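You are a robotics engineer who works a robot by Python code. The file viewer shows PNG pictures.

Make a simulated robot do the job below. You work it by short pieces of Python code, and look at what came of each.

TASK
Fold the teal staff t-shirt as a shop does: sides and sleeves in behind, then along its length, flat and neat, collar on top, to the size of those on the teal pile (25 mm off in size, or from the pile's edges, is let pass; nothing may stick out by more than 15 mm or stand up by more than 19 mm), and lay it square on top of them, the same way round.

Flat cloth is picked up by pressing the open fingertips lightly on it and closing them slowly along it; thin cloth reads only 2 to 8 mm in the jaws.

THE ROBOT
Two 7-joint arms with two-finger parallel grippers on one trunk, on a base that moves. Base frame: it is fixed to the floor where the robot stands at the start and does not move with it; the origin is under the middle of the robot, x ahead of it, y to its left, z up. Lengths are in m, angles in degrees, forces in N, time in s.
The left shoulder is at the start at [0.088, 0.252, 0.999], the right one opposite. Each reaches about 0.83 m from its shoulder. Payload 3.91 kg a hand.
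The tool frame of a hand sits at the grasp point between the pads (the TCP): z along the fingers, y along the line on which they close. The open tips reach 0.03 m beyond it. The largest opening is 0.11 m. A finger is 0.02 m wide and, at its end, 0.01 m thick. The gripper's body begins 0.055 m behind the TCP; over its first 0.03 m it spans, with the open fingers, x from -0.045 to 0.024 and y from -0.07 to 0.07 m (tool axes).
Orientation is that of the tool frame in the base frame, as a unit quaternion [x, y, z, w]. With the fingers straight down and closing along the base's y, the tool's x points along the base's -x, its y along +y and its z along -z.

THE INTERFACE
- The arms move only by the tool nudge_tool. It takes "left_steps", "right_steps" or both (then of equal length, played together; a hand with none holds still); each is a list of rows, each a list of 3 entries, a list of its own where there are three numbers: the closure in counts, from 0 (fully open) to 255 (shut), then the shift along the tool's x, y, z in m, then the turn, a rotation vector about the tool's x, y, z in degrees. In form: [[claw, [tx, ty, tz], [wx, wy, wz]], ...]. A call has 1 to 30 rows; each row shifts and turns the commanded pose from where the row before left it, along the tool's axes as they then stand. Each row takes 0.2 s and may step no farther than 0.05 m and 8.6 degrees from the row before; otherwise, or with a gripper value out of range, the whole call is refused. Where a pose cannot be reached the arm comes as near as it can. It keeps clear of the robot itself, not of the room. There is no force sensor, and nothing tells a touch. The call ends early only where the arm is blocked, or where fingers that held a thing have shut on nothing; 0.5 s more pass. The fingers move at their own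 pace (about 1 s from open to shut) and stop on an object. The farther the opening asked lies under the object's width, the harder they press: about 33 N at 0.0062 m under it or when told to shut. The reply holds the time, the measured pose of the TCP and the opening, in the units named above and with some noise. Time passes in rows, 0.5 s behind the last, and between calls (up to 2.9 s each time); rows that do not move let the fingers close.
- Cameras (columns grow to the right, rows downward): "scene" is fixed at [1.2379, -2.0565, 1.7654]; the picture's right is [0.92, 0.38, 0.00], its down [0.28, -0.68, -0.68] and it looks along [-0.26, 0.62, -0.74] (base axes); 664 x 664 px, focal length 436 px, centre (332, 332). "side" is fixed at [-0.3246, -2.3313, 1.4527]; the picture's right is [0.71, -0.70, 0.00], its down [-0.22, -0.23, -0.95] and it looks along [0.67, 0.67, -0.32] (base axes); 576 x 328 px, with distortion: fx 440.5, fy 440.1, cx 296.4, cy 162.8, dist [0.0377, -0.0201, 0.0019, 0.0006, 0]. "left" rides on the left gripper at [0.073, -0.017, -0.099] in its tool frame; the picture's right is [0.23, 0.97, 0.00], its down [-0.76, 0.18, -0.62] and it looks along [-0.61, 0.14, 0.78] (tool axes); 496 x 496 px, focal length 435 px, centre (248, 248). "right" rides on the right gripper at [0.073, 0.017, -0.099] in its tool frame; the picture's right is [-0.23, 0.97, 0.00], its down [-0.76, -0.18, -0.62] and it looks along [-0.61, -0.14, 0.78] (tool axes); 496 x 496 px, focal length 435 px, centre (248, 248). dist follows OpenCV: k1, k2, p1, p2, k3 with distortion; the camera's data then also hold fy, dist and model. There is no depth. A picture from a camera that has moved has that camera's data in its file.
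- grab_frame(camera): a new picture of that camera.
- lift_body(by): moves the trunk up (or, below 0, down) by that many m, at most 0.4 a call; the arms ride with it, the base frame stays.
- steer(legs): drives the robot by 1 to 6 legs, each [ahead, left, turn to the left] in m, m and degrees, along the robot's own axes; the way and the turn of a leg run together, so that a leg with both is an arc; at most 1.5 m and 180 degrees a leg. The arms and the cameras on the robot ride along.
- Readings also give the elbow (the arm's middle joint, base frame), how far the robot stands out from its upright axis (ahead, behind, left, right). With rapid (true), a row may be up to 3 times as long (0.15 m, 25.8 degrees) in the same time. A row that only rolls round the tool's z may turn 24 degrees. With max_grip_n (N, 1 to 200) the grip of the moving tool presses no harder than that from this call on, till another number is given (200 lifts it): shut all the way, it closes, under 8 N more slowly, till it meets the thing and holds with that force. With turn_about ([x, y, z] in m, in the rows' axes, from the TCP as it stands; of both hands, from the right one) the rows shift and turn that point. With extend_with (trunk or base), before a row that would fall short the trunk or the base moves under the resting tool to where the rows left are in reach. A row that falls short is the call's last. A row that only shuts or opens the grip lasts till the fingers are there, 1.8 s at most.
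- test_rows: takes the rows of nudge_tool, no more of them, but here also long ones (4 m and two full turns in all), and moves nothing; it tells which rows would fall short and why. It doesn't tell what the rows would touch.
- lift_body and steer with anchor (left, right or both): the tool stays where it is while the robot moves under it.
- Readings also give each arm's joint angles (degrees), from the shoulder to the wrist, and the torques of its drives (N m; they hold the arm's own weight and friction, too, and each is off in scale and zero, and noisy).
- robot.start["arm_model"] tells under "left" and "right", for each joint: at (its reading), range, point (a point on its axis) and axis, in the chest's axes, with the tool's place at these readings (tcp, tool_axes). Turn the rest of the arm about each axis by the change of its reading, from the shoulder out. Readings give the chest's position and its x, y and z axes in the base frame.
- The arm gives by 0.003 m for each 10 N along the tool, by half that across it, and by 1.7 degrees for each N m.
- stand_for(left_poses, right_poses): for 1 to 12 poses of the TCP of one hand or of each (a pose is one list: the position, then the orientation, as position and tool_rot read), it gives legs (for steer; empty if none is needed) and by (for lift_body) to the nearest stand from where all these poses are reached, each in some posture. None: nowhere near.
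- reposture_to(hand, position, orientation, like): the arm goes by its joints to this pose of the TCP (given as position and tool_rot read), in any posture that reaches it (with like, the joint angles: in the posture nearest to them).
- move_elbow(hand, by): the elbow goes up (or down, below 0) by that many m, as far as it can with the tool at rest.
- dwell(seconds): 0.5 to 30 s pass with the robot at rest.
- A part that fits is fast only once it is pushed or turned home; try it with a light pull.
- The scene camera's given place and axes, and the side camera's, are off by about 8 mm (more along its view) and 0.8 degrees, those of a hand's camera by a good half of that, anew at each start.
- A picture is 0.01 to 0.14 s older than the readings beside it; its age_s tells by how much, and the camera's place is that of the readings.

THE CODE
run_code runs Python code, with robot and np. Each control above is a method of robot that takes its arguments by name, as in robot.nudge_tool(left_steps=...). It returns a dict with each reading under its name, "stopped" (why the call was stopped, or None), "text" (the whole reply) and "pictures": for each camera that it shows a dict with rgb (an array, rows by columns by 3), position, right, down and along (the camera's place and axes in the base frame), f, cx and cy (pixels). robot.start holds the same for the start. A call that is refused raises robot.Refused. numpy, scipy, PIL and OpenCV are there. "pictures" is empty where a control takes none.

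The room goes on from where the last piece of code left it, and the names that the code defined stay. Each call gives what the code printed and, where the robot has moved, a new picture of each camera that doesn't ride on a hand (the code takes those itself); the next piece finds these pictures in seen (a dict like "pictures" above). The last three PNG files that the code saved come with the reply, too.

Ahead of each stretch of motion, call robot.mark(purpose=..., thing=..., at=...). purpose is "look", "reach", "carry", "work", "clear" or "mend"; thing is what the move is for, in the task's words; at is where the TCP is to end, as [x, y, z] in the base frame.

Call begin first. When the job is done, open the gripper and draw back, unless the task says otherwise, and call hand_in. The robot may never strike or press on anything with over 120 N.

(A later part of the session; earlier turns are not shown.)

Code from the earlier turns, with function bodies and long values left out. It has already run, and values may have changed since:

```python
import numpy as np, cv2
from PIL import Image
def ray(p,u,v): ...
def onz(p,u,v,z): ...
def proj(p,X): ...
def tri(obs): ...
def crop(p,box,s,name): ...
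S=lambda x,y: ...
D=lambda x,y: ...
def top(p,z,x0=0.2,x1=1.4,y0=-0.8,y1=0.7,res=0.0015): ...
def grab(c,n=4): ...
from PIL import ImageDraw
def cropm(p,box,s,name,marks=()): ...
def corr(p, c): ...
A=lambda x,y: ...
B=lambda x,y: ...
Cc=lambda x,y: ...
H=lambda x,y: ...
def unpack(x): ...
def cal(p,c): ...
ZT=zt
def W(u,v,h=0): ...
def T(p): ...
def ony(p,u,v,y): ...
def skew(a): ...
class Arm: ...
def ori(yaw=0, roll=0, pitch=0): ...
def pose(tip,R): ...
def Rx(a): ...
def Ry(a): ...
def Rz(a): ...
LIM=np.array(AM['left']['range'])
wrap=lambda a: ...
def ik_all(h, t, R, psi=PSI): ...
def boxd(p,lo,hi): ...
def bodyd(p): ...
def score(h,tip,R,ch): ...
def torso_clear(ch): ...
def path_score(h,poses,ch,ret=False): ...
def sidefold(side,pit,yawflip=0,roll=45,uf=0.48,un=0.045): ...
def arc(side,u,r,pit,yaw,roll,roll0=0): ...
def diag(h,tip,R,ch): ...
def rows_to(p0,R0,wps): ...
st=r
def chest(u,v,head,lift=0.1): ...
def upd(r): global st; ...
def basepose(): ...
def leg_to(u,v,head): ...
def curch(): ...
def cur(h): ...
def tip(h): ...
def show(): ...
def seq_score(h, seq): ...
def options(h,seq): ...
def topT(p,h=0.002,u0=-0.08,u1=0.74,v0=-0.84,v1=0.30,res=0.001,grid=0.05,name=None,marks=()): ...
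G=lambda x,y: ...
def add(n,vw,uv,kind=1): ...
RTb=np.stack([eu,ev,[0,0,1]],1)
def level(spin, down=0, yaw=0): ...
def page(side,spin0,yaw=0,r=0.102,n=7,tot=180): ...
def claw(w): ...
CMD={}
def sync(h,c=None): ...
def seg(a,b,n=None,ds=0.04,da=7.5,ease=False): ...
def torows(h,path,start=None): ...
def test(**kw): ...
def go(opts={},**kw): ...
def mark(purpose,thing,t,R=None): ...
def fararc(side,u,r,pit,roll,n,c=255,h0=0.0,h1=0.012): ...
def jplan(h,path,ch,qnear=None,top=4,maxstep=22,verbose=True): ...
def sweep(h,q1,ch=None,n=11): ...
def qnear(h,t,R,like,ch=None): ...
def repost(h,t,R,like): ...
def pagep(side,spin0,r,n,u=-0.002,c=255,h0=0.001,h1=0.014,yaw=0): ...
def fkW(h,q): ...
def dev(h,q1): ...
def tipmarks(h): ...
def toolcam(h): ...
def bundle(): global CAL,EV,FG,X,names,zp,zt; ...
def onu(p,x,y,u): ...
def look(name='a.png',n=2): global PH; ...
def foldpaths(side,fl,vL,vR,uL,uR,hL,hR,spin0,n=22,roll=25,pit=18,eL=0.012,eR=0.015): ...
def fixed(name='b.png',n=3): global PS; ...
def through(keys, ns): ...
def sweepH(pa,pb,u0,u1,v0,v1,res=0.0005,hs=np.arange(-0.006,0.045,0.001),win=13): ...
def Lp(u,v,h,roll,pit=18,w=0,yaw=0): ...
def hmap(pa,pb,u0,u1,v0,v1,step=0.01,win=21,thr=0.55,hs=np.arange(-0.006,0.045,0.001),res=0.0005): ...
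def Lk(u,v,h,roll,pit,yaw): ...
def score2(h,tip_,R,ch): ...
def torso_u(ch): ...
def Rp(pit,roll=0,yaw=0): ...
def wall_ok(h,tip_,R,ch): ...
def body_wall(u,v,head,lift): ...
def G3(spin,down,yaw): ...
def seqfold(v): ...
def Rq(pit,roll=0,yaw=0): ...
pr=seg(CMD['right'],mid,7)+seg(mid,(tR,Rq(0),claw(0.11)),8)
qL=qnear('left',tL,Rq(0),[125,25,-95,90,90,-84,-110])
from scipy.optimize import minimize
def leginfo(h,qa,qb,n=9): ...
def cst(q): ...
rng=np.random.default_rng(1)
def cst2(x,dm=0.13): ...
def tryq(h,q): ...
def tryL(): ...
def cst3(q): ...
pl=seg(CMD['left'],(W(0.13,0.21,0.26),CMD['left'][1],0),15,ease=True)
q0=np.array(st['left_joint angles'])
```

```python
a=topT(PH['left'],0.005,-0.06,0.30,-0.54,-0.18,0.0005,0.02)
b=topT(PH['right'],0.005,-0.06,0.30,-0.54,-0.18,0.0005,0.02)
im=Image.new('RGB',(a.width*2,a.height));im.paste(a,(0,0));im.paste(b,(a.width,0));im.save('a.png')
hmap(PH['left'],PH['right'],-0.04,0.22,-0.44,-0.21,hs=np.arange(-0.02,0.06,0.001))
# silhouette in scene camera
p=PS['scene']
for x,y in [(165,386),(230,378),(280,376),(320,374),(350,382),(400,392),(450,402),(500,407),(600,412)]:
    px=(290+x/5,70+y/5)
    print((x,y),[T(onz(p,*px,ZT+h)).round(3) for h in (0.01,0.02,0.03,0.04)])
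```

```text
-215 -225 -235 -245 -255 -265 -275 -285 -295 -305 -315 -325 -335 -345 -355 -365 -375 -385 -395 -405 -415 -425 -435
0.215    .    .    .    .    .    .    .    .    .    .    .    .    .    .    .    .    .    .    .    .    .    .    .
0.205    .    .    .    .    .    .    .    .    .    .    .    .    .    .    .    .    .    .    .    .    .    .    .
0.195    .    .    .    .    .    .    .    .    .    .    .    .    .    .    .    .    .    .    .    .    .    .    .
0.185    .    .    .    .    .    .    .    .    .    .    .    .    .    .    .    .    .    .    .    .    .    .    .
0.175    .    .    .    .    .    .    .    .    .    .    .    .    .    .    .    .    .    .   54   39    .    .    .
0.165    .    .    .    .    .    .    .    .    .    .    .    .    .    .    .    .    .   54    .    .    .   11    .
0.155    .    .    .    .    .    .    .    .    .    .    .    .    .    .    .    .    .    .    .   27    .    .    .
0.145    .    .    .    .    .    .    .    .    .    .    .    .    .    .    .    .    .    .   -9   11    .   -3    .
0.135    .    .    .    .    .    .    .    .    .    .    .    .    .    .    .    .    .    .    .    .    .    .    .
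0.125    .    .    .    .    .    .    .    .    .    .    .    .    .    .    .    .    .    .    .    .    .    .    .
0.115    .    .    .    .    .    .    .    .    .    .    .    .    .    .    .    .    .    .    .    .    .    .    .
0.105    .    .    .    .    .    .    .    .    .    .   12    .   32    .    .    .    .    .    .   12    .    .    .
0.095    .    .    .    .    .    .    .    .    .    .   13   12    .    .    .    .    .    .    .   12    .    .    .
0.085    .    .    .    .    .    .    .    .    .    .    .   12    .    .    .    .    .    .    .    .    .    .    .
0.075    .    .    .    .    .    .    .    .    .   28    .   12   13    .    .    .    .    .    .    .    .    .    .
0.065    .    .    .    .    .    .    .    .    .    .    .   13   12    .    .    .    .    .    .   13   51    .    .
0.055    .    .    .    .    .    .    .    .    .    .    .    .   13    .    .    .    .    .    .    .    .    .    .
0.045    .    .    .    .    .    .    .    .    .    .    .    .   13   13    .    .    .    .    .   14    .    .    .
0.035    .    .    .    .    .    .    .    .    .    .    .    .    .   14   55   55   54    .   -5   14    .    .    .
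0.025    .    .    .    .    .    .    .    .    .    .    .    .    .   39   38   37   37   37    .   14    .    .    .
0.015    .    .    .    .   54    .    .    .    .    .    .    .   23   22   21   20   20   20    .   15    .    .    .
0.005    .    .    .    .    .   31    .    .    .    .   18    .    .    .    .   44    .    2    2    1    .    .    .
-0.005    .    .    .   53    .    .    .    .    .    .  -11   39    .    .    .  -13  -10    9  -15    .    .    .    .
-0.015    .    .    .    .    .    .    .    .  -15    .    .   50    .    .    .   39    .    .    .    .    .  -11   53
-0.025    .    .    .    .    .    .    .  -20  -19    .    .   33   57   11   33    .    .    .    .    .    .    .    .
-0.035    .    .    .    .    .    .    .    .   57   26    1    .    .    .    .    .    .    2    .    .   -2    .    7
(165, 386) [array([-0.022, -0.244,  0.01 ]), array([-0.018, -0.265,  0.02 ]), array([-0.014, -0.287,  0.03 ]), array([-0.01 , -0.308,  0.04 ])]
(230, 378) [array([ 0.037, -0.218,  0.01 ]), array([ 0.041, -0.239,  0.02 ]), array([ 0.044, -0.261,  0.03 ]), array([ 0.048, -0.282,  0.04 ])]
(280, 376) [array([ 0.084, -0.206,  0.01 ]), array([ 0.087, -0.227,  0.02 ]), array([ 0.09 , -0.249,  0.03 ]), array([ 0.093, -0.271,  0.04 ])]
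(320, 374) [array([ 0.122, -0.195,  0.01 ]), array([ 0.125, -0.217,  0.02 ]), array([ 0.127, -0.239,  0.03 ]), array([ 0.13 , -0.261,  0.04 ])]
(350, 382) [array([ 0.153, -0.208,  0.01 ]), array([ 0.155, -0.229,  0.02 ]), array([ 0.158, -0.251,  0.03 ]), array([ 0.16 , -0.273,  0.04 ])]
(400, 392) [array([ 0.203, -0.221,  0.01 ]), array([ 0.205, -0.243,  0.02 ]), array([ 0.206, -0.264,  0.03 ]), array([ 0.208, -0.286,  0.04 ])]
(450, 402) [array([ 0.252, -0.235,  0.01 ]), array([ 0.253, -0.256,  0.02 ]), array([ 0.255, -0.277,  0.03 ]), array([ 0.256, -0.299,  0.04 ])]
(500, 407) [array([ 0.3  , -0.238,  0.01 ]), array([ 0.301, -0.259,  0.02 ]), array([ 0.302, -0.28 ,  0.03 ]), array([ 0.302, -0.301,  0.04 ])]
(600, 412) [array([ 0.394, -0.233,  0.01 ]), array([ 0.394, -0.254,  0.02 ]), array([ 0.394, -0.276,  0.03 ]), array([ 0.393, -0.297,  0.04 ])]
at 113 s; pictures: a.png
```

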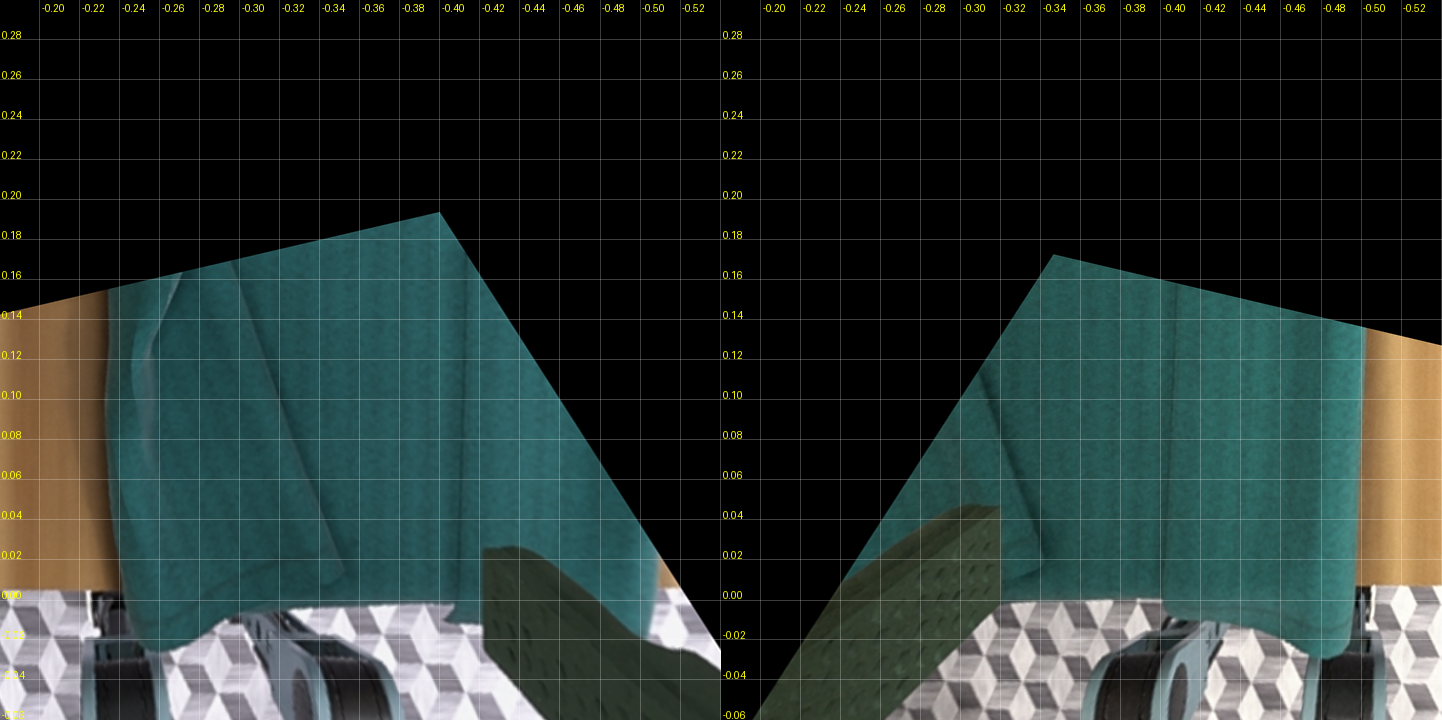

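```python
show()
Rl=Rq(12,0,0);Rr=Rq(45,0,15)
pl=seg(CMD['left'],(W(0.065,-0.32,0.03),Rl,255),8)+seg((W(0.065,-0.32,0.03),Rl,255),(W(0.025,-0.32,0.004),Rl,255),2)
pr=seg(CMD['right'],(W(0.38,-0.36,0.10),Rr,255),8)+seg((W(0.38,-0.36,0.10),Rr,255),(W(0.42,-0.35,0.005),Rr,255),2)
test(left=pl,right=pr)
```

```text
t 113.0 base [-0.424 -0.377  0.448] chest z 1.1524
left tip [ 0.1297 -0.2399  0.2195] w 0.11 q [125.8, 26.4, -87.7, 83.6, 98.1, -97.6, -122.8] tq [20.29, -0.37, 8.37, -1.64, 0.33, -0.05, 0.2]
right tip [ 0.1199 -0.4906  0.1899] w 0.11 q [136.2, 24.9, -107.4, 87.8, 108.6, -82.4, -120.8] tq [18.44, -0.18, 8.9, -1.65, -0.09, -0.02, -0.01]
right hand would fall short: row 9, 10 (row 9: the arm is stretched; short by 0.041 m and 0.0 degrees; the last pose is in reach with the trunk moved by -0.2 m; with extend_with the robot looks for a place from which the rows are in reach)
at 113 s; pictures: scene, side
```

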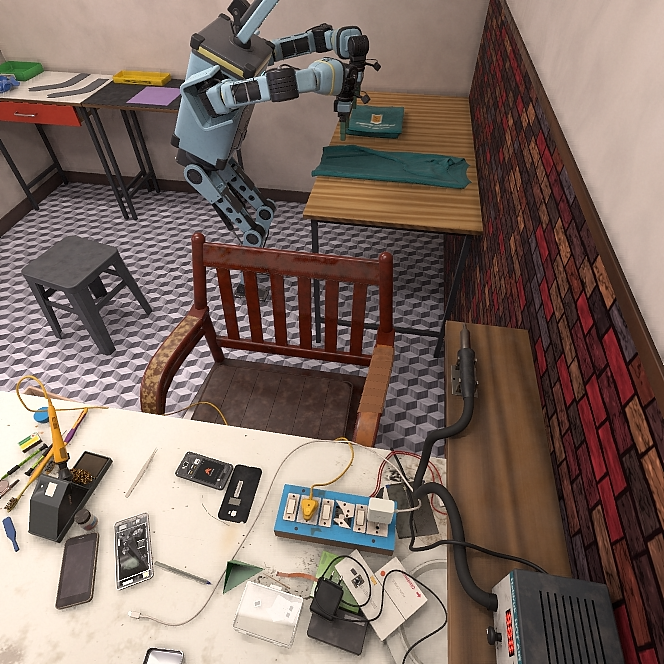

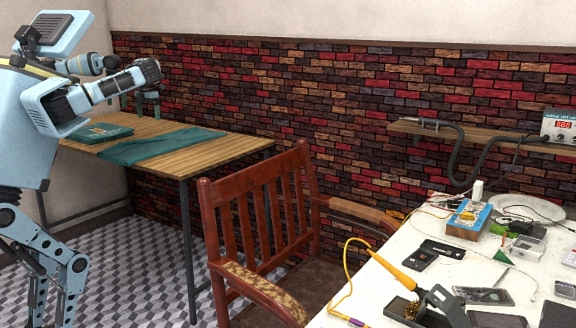

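```python
for bu in (-0.34,-0.30,-0.26,-0.22):
    ch=chest(bu,-0.377,0,0.15)
    out=[]
    for pit in (0,10,15):
        out.append([round(score('left',W(u,-0.32,0.004),Rq(pit),ch)[0].max()) for u in (0.065,0.02)])
    o2=[round(score('right',W(0.42,-0.35,0.005),Rq(p,0,10),ch)[0].max()) for p in (20,30,40,50)]
    print(bu,out,o2)
print(PS['scene']['rgb'].shape)
ps=cal(grab('scene',8),'scene')
im=cropm(ps,(305,135,480,200),10,None)
a=np.asarray(im).astype(float);a=np.clip((a-25)*2.2,0,255).astype(np.uint8);im=Image.fromarray(a);d=ImageDraw.Draw(im)
for u in np.arange(0,0.66,0.1):
    for v in (-0.25,-0.35,-0.45):
        x,y=proj(ps,W(u,v,0.01))[0];x=(x-305)*10;y=(y-135)*10;d.ellipse([x-2,y-2,x+2,y+2],fill=(255,0,0));d.text((x+3,y),'%.1f,%.2f'%(u,v),fill=(255,255,0))
im.save('a.png')
```

```text
-0.34 [[32, 24], [25, 18], [22, 15]] [-99, -99, 10, 20]
-0.3 [[25, 17], [19, 12], [16, 10]] [-99, 17, 23, 27]
-0.26 [[18, 11], [13, 7], [10, 5]] [18, 25, 29, 31]
-0.22 [[12, 6], [7, -1], [5, -9]] [25, 29, 32, 34]
(664, 664, 3)
at 113 s; pictures: a.png
```

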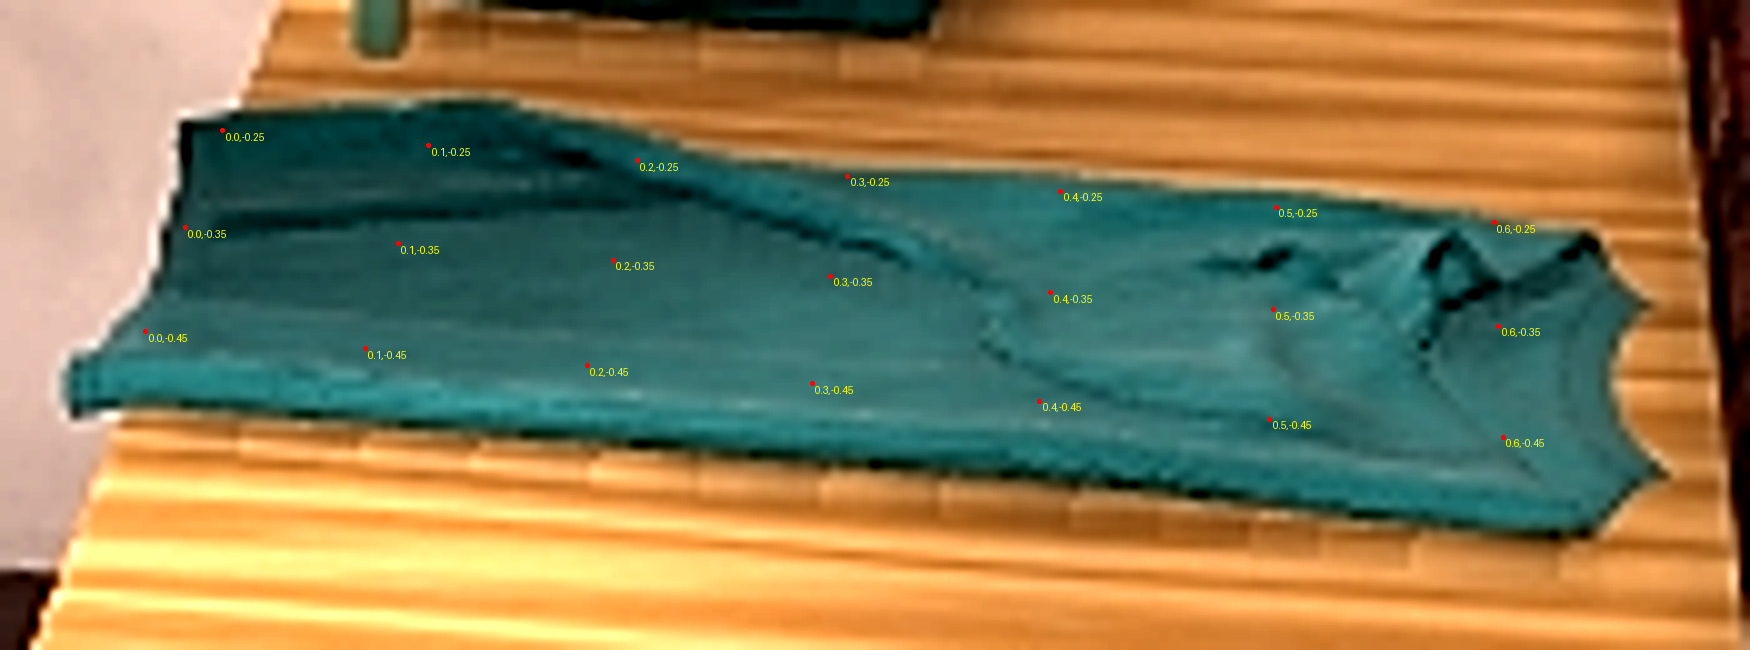

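```python
mark('mend','left flap of the teal t-shirt',W(0.235,-0.49,0.19),Rq(0))
r=upd(robot.steer(legs=[leg_to(-0.31,-0.377,0)]))
sync('left');sync('right');show();look()
a=topT(PH['left'],0.008,-0.06,0.34,-0.54,-0.18,0.0005,0.02)
b=topT(PH['right'],0.008,-0.06,0.34,-0.54,-0.18,0.0005,0.02)
im=Image.new('RGB',(a.width*2,a.height));im.paste(a,(0,0));im.paste(b,(a.width,0));im.save('b.png')
```

```text
t 114.8 base [-0.305 -0.377  0.148] chest z 1.1525
left tip [ 0.2472 -0.2444  0.2201] w 0.11 q [125.8, 26.4, -87.6, 83.5, 98.1, -97.6, -122.8] tq [20.04, -0.43, 8.07, -1.93, 0.31, 0.0, 0.15]
right tip [ 0.2349 -0.4946  0.1904] w 0.11 q [136.2, 24.9, -107.4, 87.8, 108.6, -82.4, -120.8] tq [18.38, -0.17, 8.62, -1.71, -0.17, 0.01, 0.03]
at 115 s; pictures: scene, side, a.png, b.png
```

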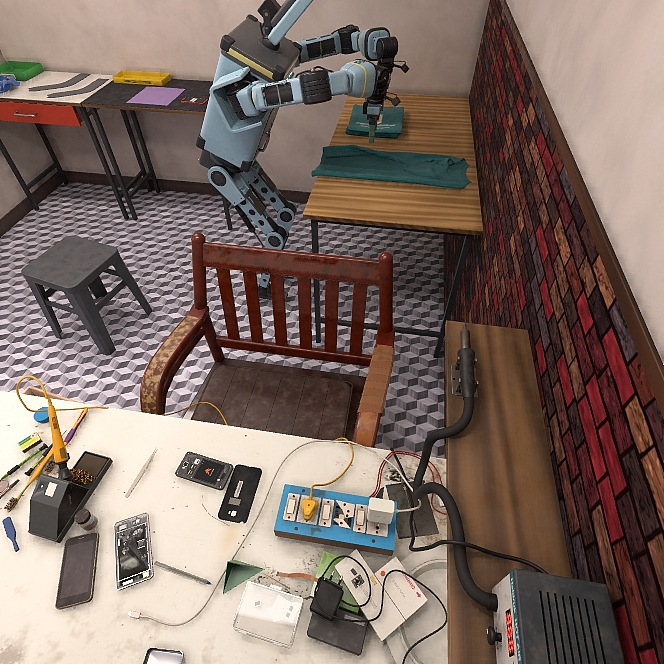

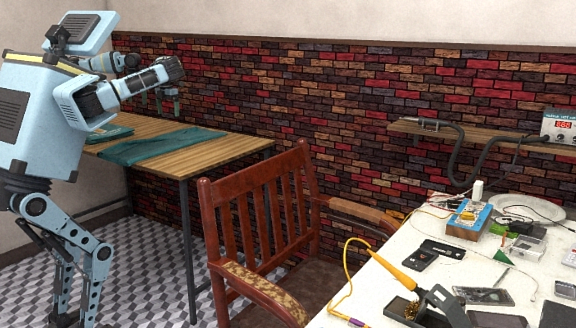

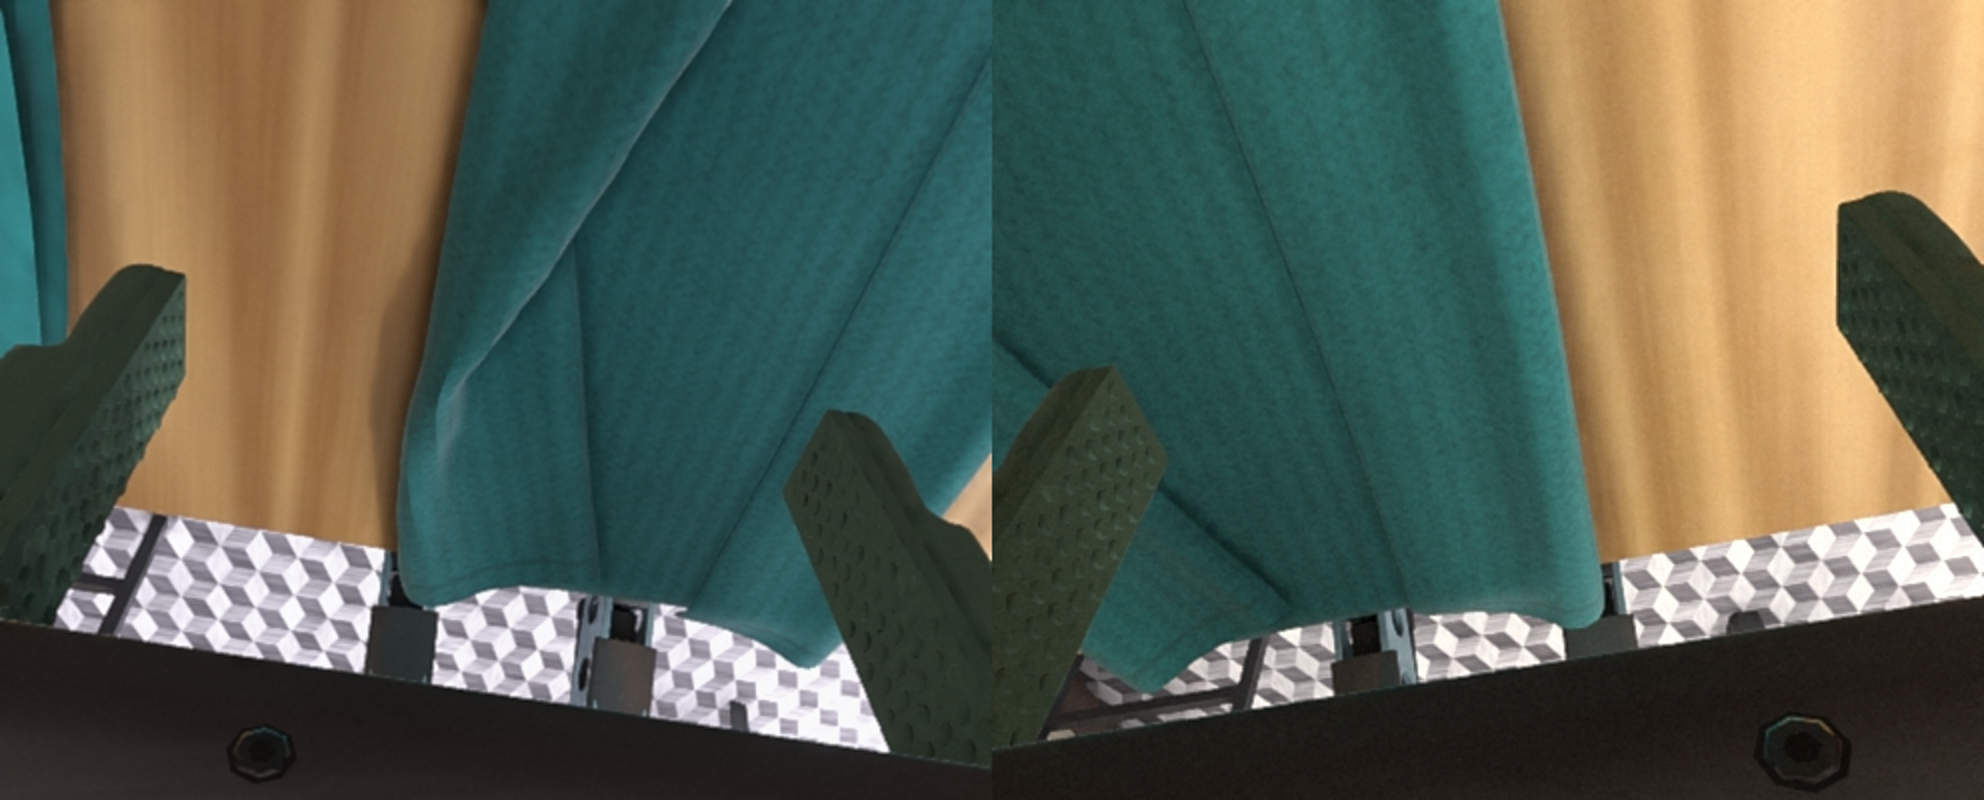

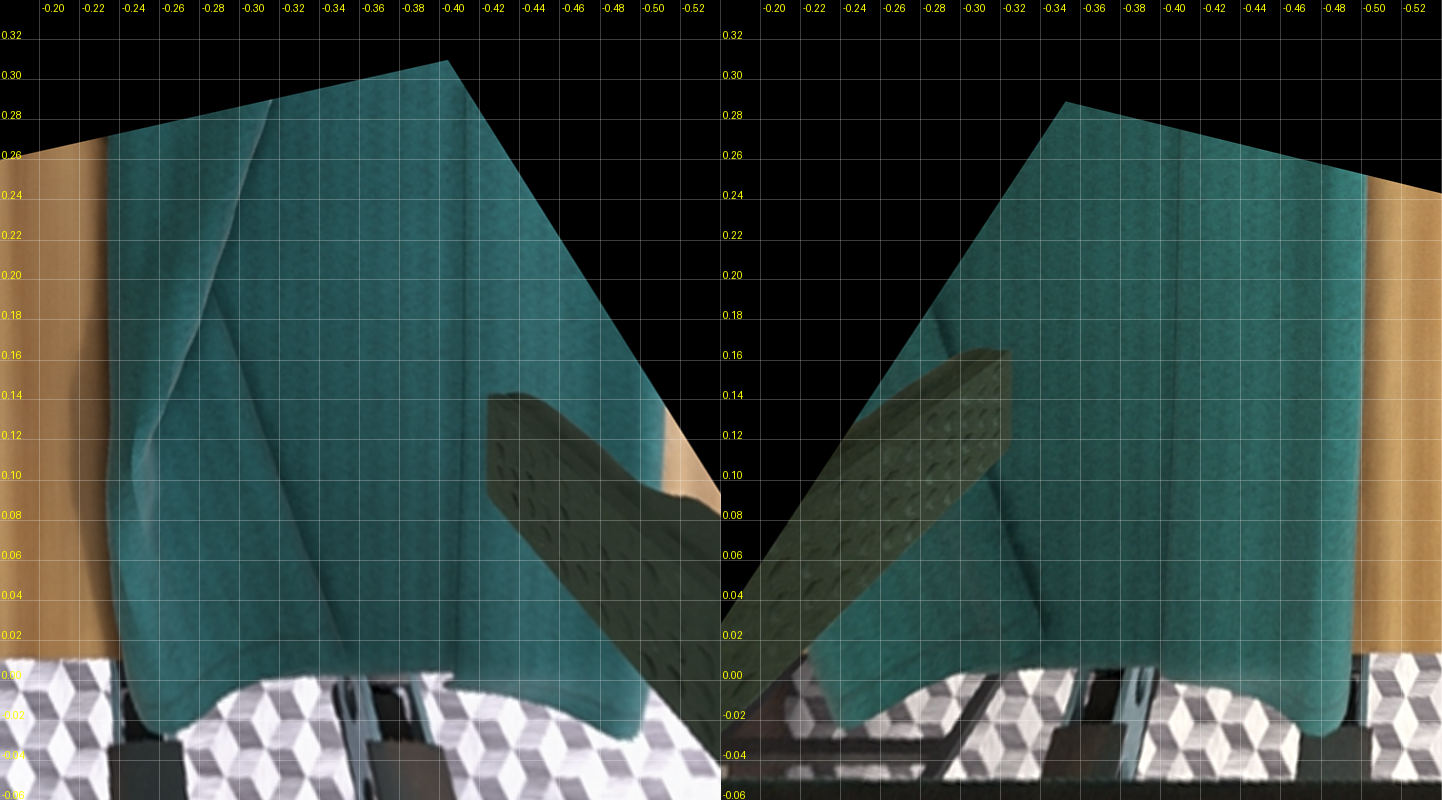

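```python
Rl=Rq(3,0,0);Rr=Rq(38,0,12)
mark('mend','left flap of the teal t-shirt',W(0.06,-0.322,0.005),Rl)
pl=seg(CMD['left'],(W(0.062,-0.32,0.035),Rl,255),9,ease=True)
pr=seg(CMD['right'],(W(0.39,-0.355,0.07),Rr,255),9,ease=True)
test(left=pl+seg(pl[-1],(W(0.02,-0.32,0.003),Rl,255),2),right=pr+seg(pr[-1],(W(0.42,-0.345,0.0),Rr,255),2))
```

```text
every row is in reach
at 115 s; pictures: scene, side
```

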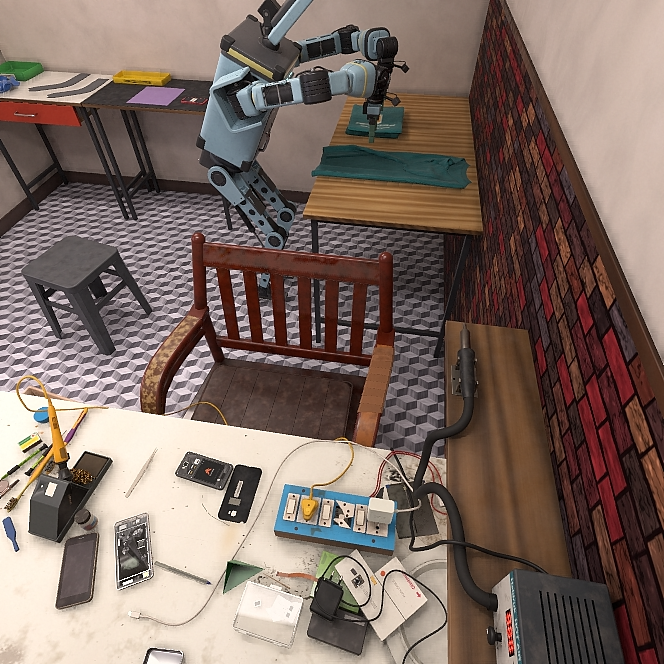

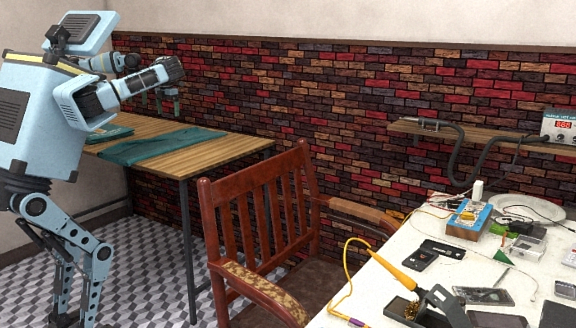

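```python
r=go(left=pl,right=pr);look();show()
topT(PH['right'],0.01,0.26,0.56,-0.50,-0.20,0.0004,0.02,'b.png',marks=[(0.42,-0.345)]);
```

```text
left err mm [ 0.3 -0.3  0.1] deg [ 0.1 -0.1  0.3] tip [ 0.0623 -0.3203  0.0351] w 0.0 tq [16.07, -0.21, 7.89, -0.11, 0.37, -0.03, 0.1]
right err mm [ 0.3  0.  -0.8] deg [-0. -0. -0.] tip [ 0.3903 -0.355   0.0692] w 0.0 tq [20.43, -0.05, 8.33, -2.38, -0.46, 0.27, -0.06]
t 117.1 base [-0.305 -0.377  0.148] chest z 1.1522
left tip [ 0.0623 -0.3203  0.0351] w 0.0 q [109.9, 23.8, -100.0, 121.5, 75.6, -83.0, -81.1] tq [16.07, -0.21, 7.89, -0.11, 0.37, -0.03, 0.1]
right tip [ 0.3903 -0.355   0.0692] w 0.0 q [120.6, 2.6, -117.1, 66.6, 67.1, -47.0, -110.2] tq [20.43, -0.05, 8.33, -2.38, -0.46, 0.27, -0.06]
at 117 s; pictures: scene, side, a.png, b.png
```

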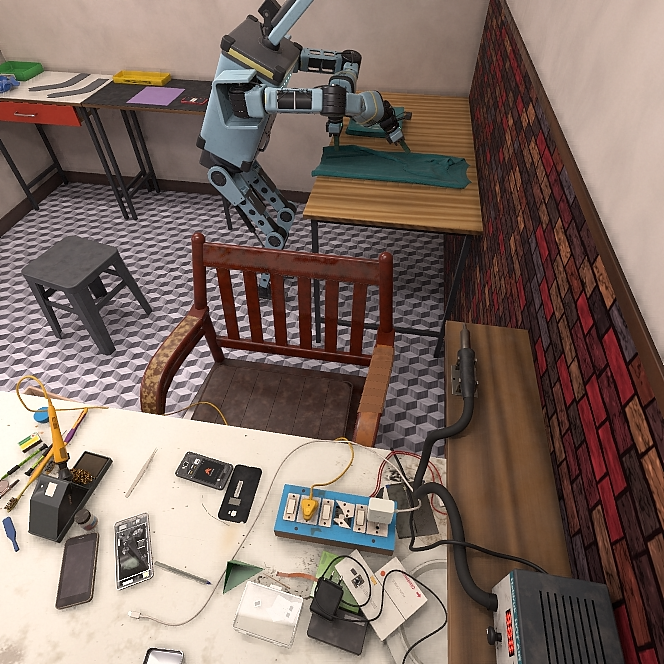

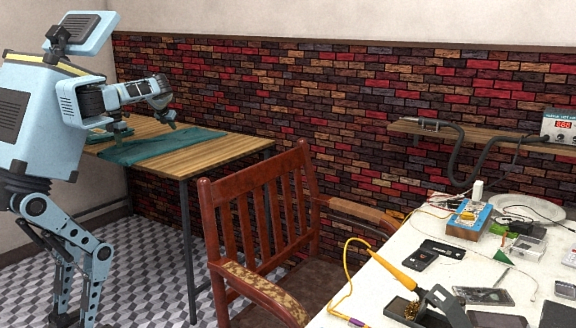

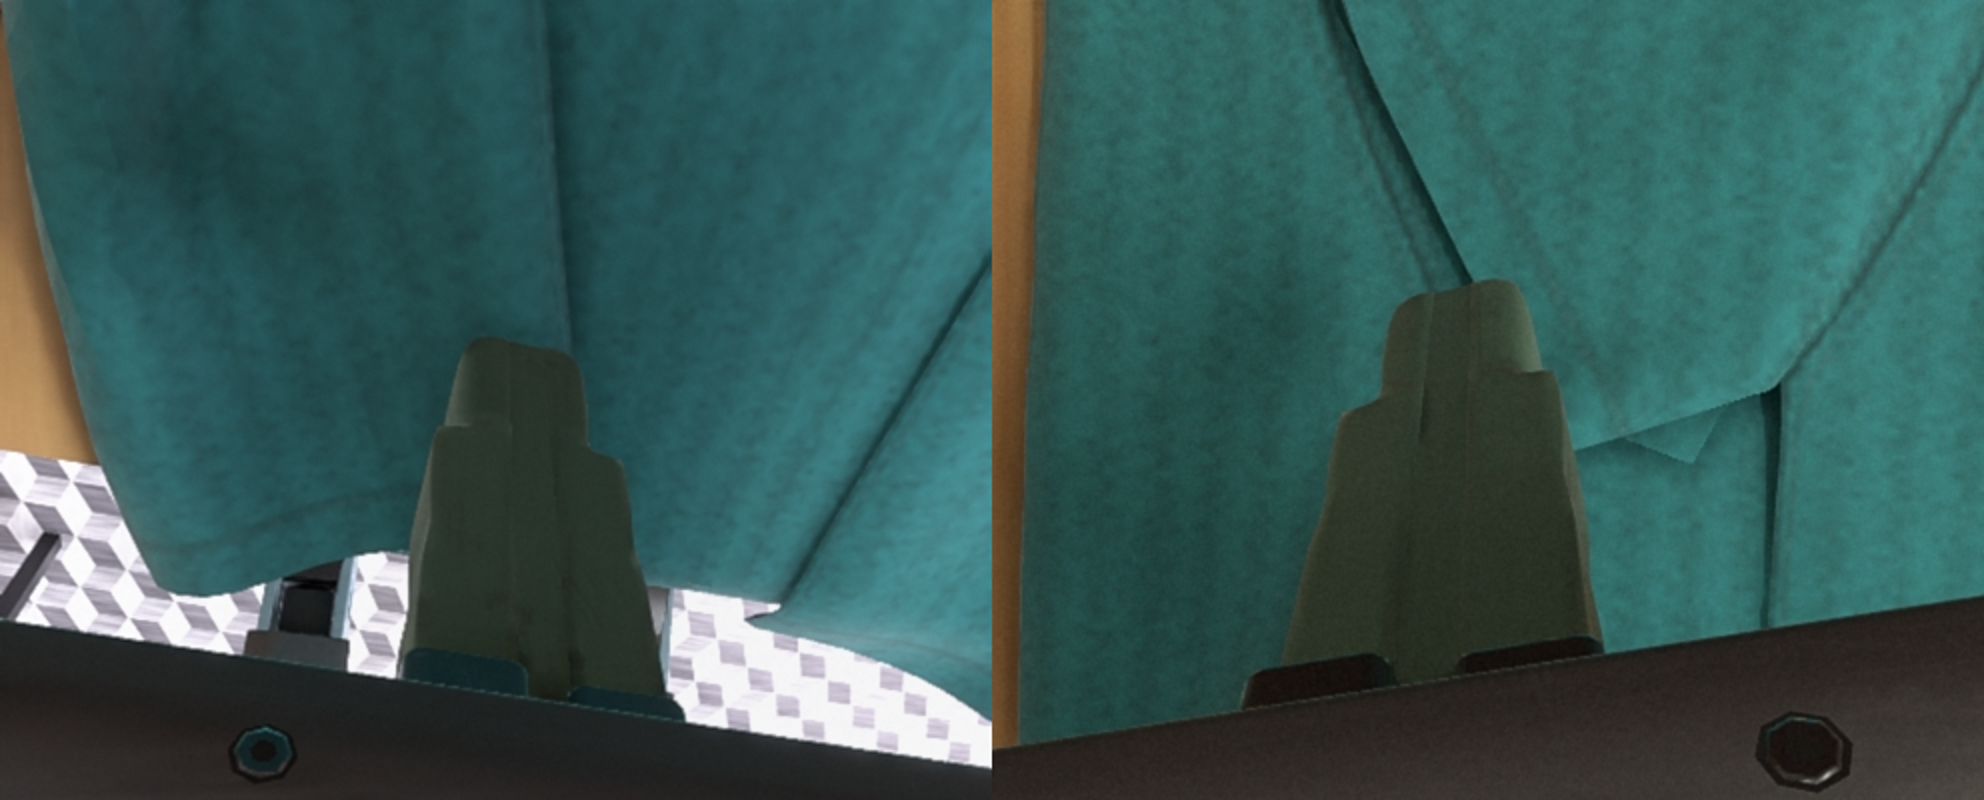

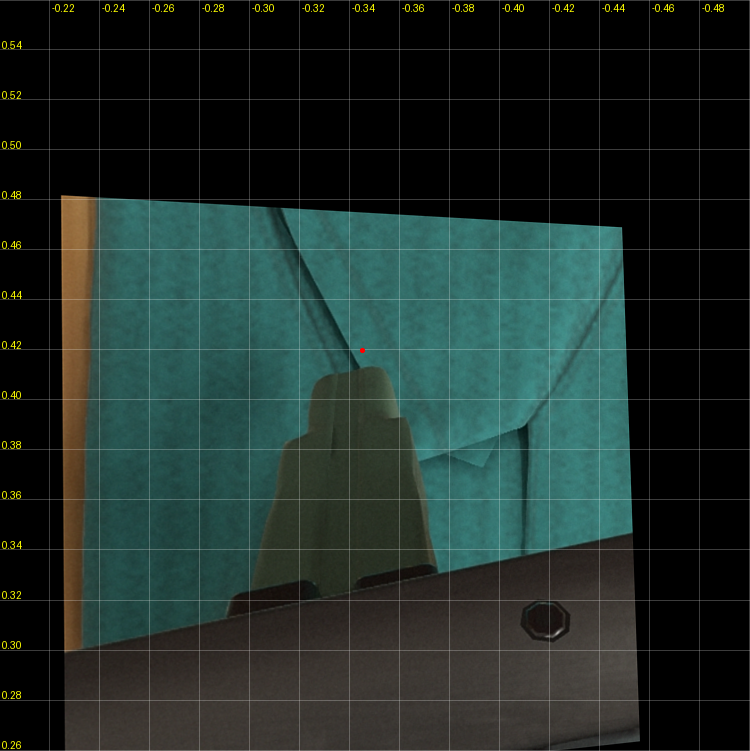

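```python
pr=seg(CMD['right'],(W(0.412,-0.324,0.025),Rr,255),2)+seg((W(0.412,-0.324,0.025),Rr,255),(W(0.412,-0.324,0.005),Rr,255),2)
pl=seg(CMD['left'],(W(0.066,-0.315,0.015),Rl,255),2)+seg((W(0.066,-0.315,0.015),Rl,255),(W(0.066,-0.315,0.005),Rl,255),2)
r=go(left=pl,right=pr);look()
```

```text
left err mm [-0.4 -0.7  0.4] deg [0.1 0.  0.3] tip [ 0.0656 -0.3157  0.0054] w 0.0 tq [15.51, -1.21, 7.29, 0.87, 0.31, 0.01, 0.18]
right err mm [ 1.6 -0.7  4.6] deg [-0.2  0.5  0.2] tip [ 0.4136 -0.3247  0.0096] w 0.0 tq [14.55, -1.39, 4.05, -0.53, 0.18, -0.07, 0.06]
at 118 s; pictures: scene, side, a.png
```

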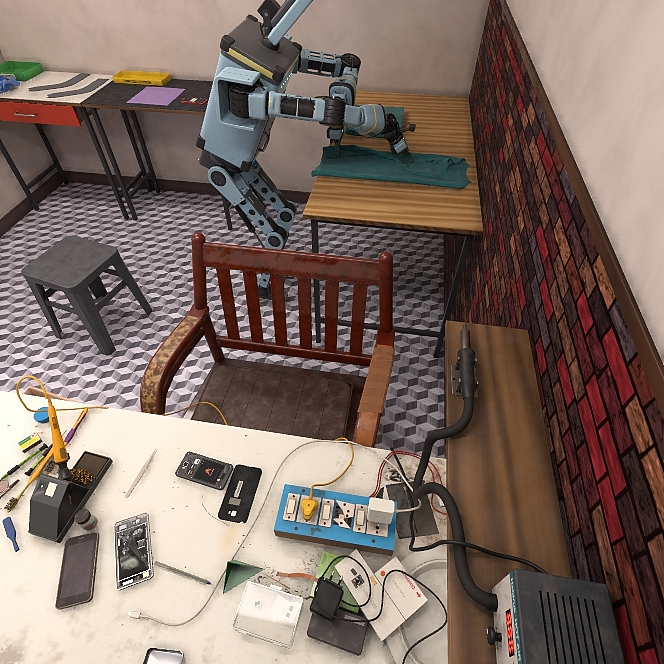

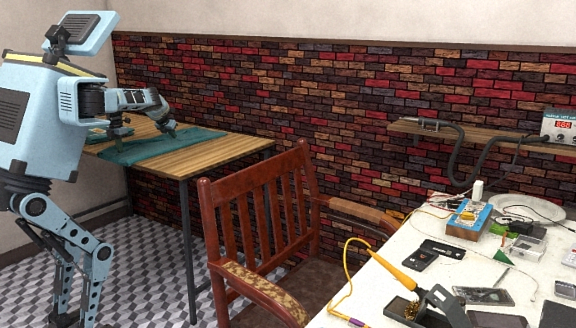

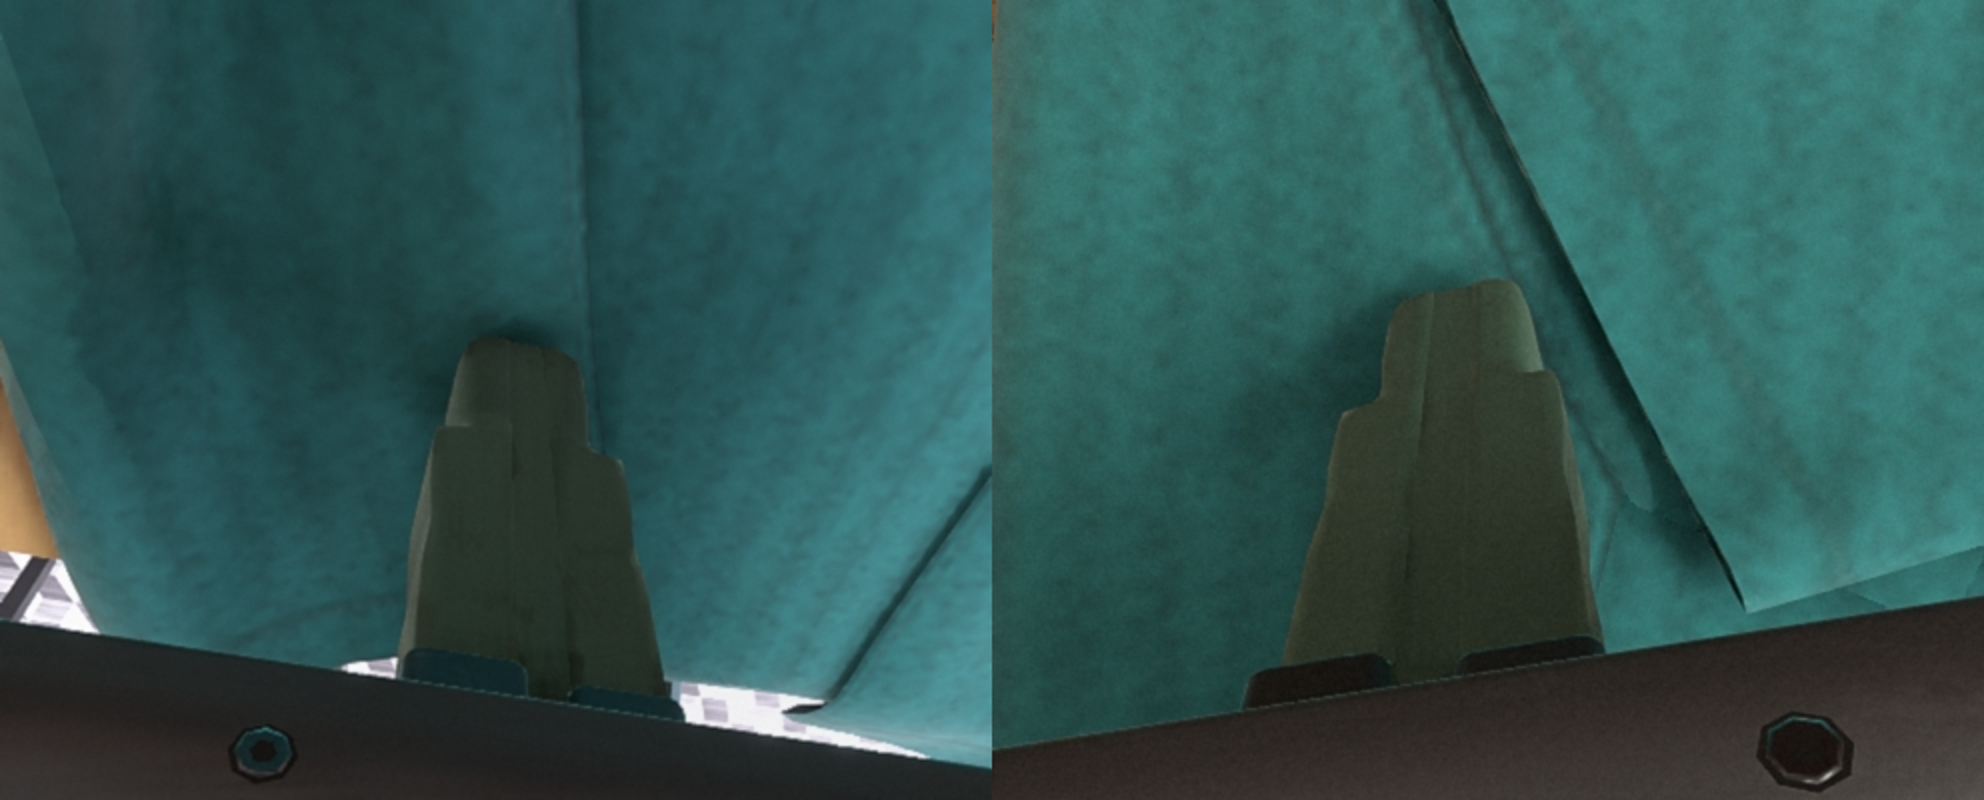

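```python
mark('mend','left flap of the teal t-shirt',W(0.032,-0.316,0.005),Rl)
P0=PH
pl=[(W(0.065,-0.315,0.0043),Rl,255)]+seg((W(0.065,-0.315,0.0043),Rl,255),(W(0.045,-0.316,0.0043),Rl,255),4)
r=go(left=pl);look()
def strip(name='b.png',box=(305,135,480,200),s=10,n=6,gain=2.0):
    ps=cal(grab('scene',n),'scene');im=cropm(ps,box,s,None)
    a=np.clip((np.asarray(im).astype(float)-25)*gain,0,255).astype(np.uint8);Image.fromarray(a).save(name);return ps
strip();print(st['right_joint torques'],tip('right'))
```

```text
left err mm [ 0.  -0.6  0.4] deg [0.1 0.  0.3] tip [ 0.045  -0.3166  0.0047] w 0.0 tq [14.08, -1.37, 6.72, 1.03, 0.46, -0.08, 0.13]
[14.91, -1.26, 4.47, -0.52, 0.23, -0.02, -0.05] [ 0.4135596  -0.32467874  0.0096002 ]
at 120 s; pictures: scene, side, a.png, b.png
```

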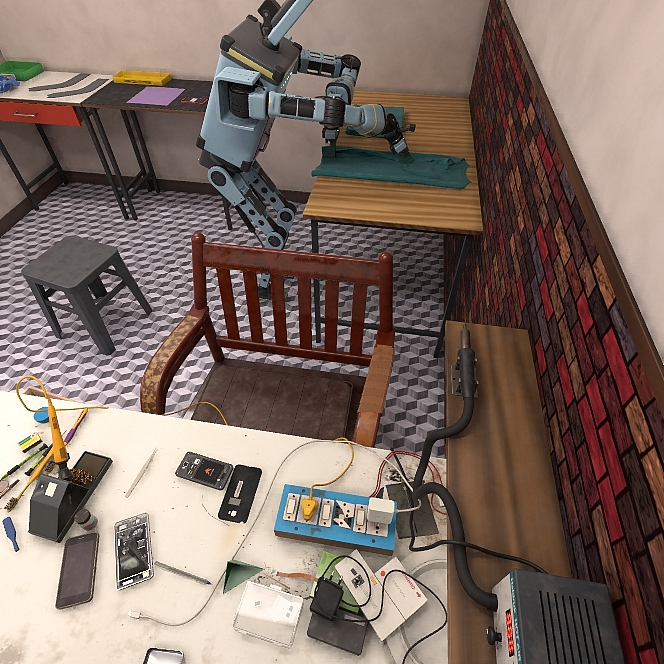

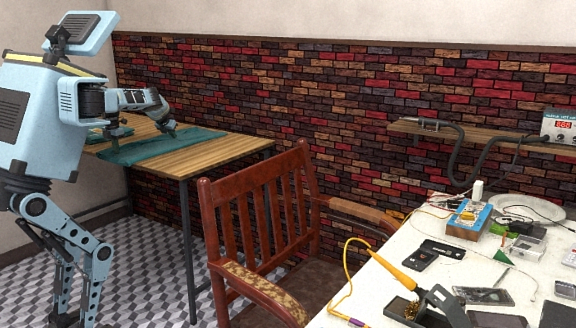

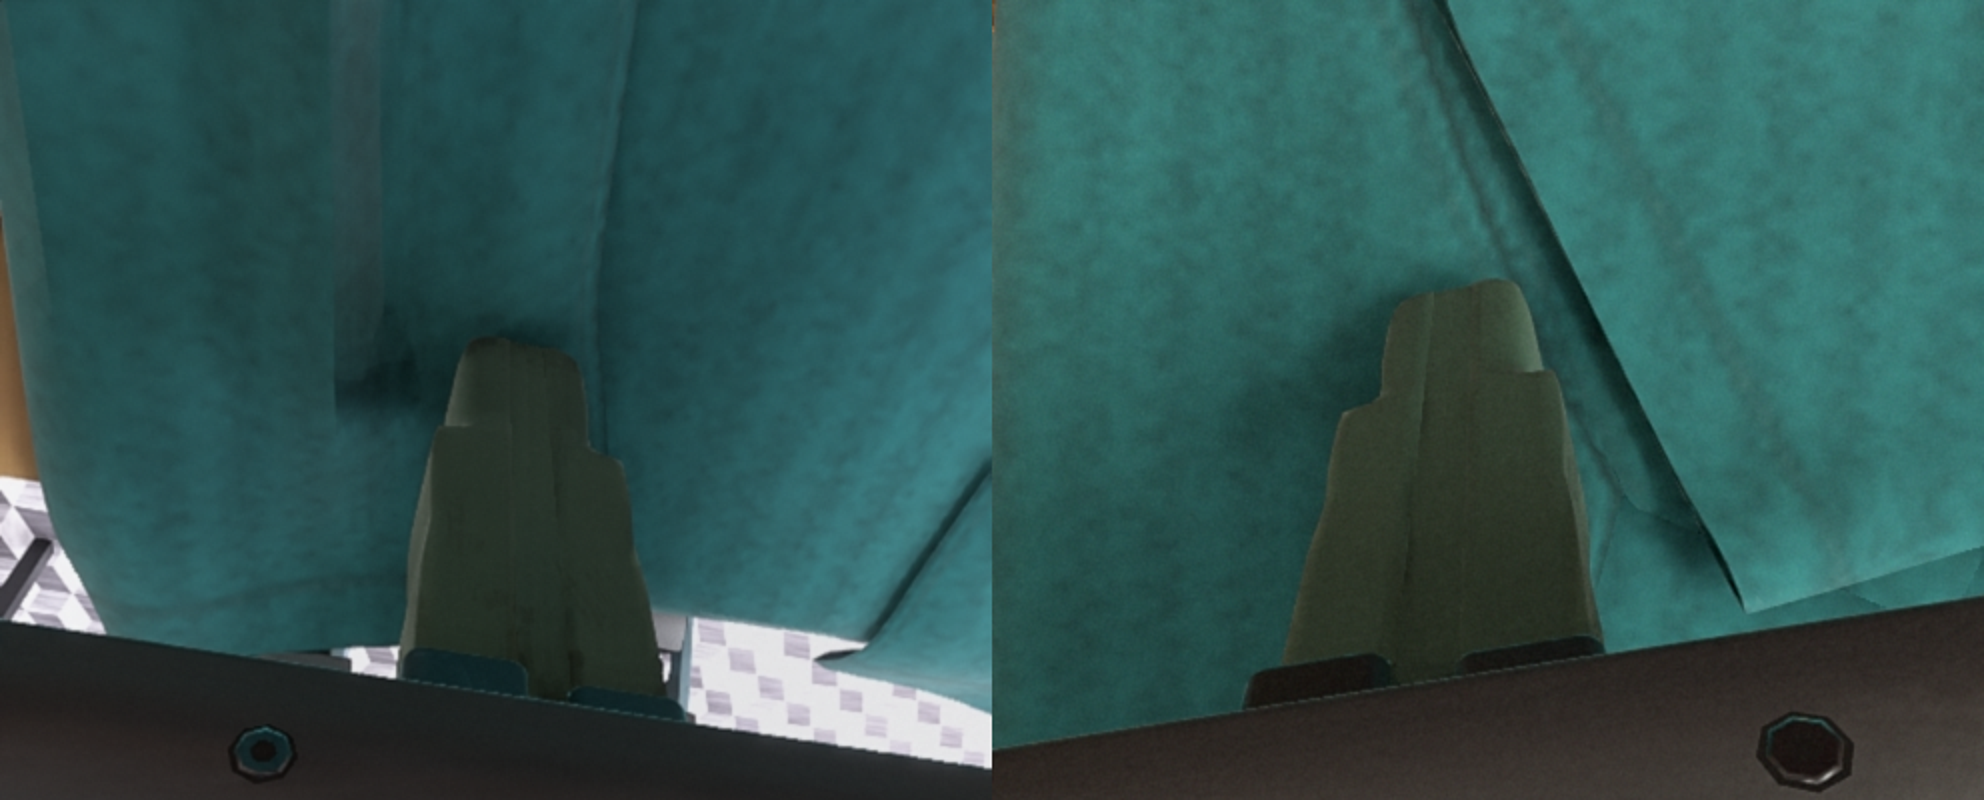

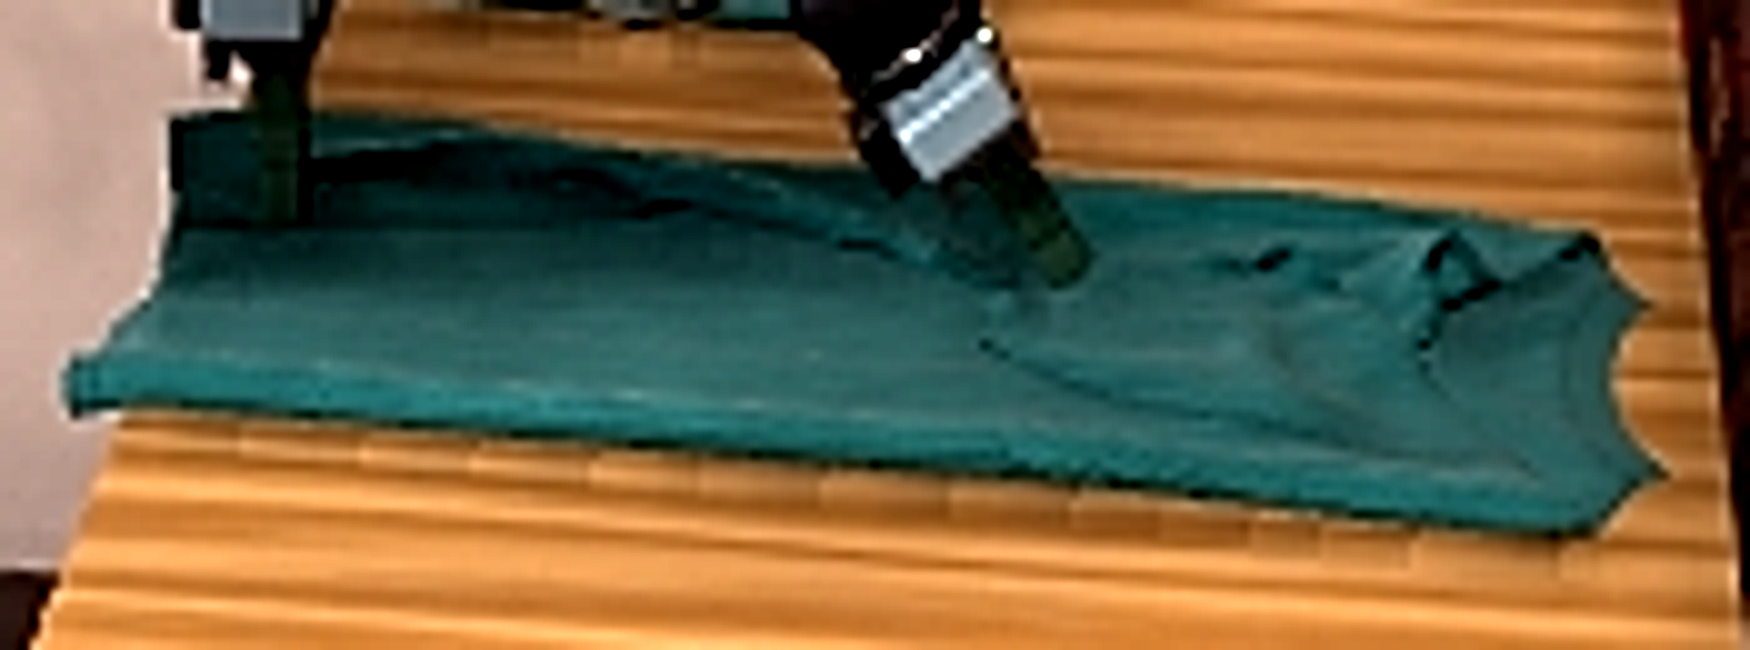

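```python
pl=seg(CMD['left'],(W(0.029,-0.319,0.0043),Rl,255),4)
r=go(left=pl);look();strip();print(st['right_joint torques'],tip('right'))
topT(PH['left'],0.006,-0.06,0.08,-0.44,-0.20,0.0003,0.02,'c.png');
```

```text
left err mm [ 0.1 -0.3  0.5] deg [0.2 0.  0.4] tip [ 0.0291 -0.3193  0.0048] w 0.0 tq [13.88, -1.33, 6.57, 1.06, 0.43, 0.01, 0.19]
[15.05, -1.34, 4.33, -0.41, 0.21, -0.02, -0.04] [ 0.4135596  -0.32467874  0.0096002 ]
at 121 s; pictures: scene, side, a.png, b.png, c.png
```

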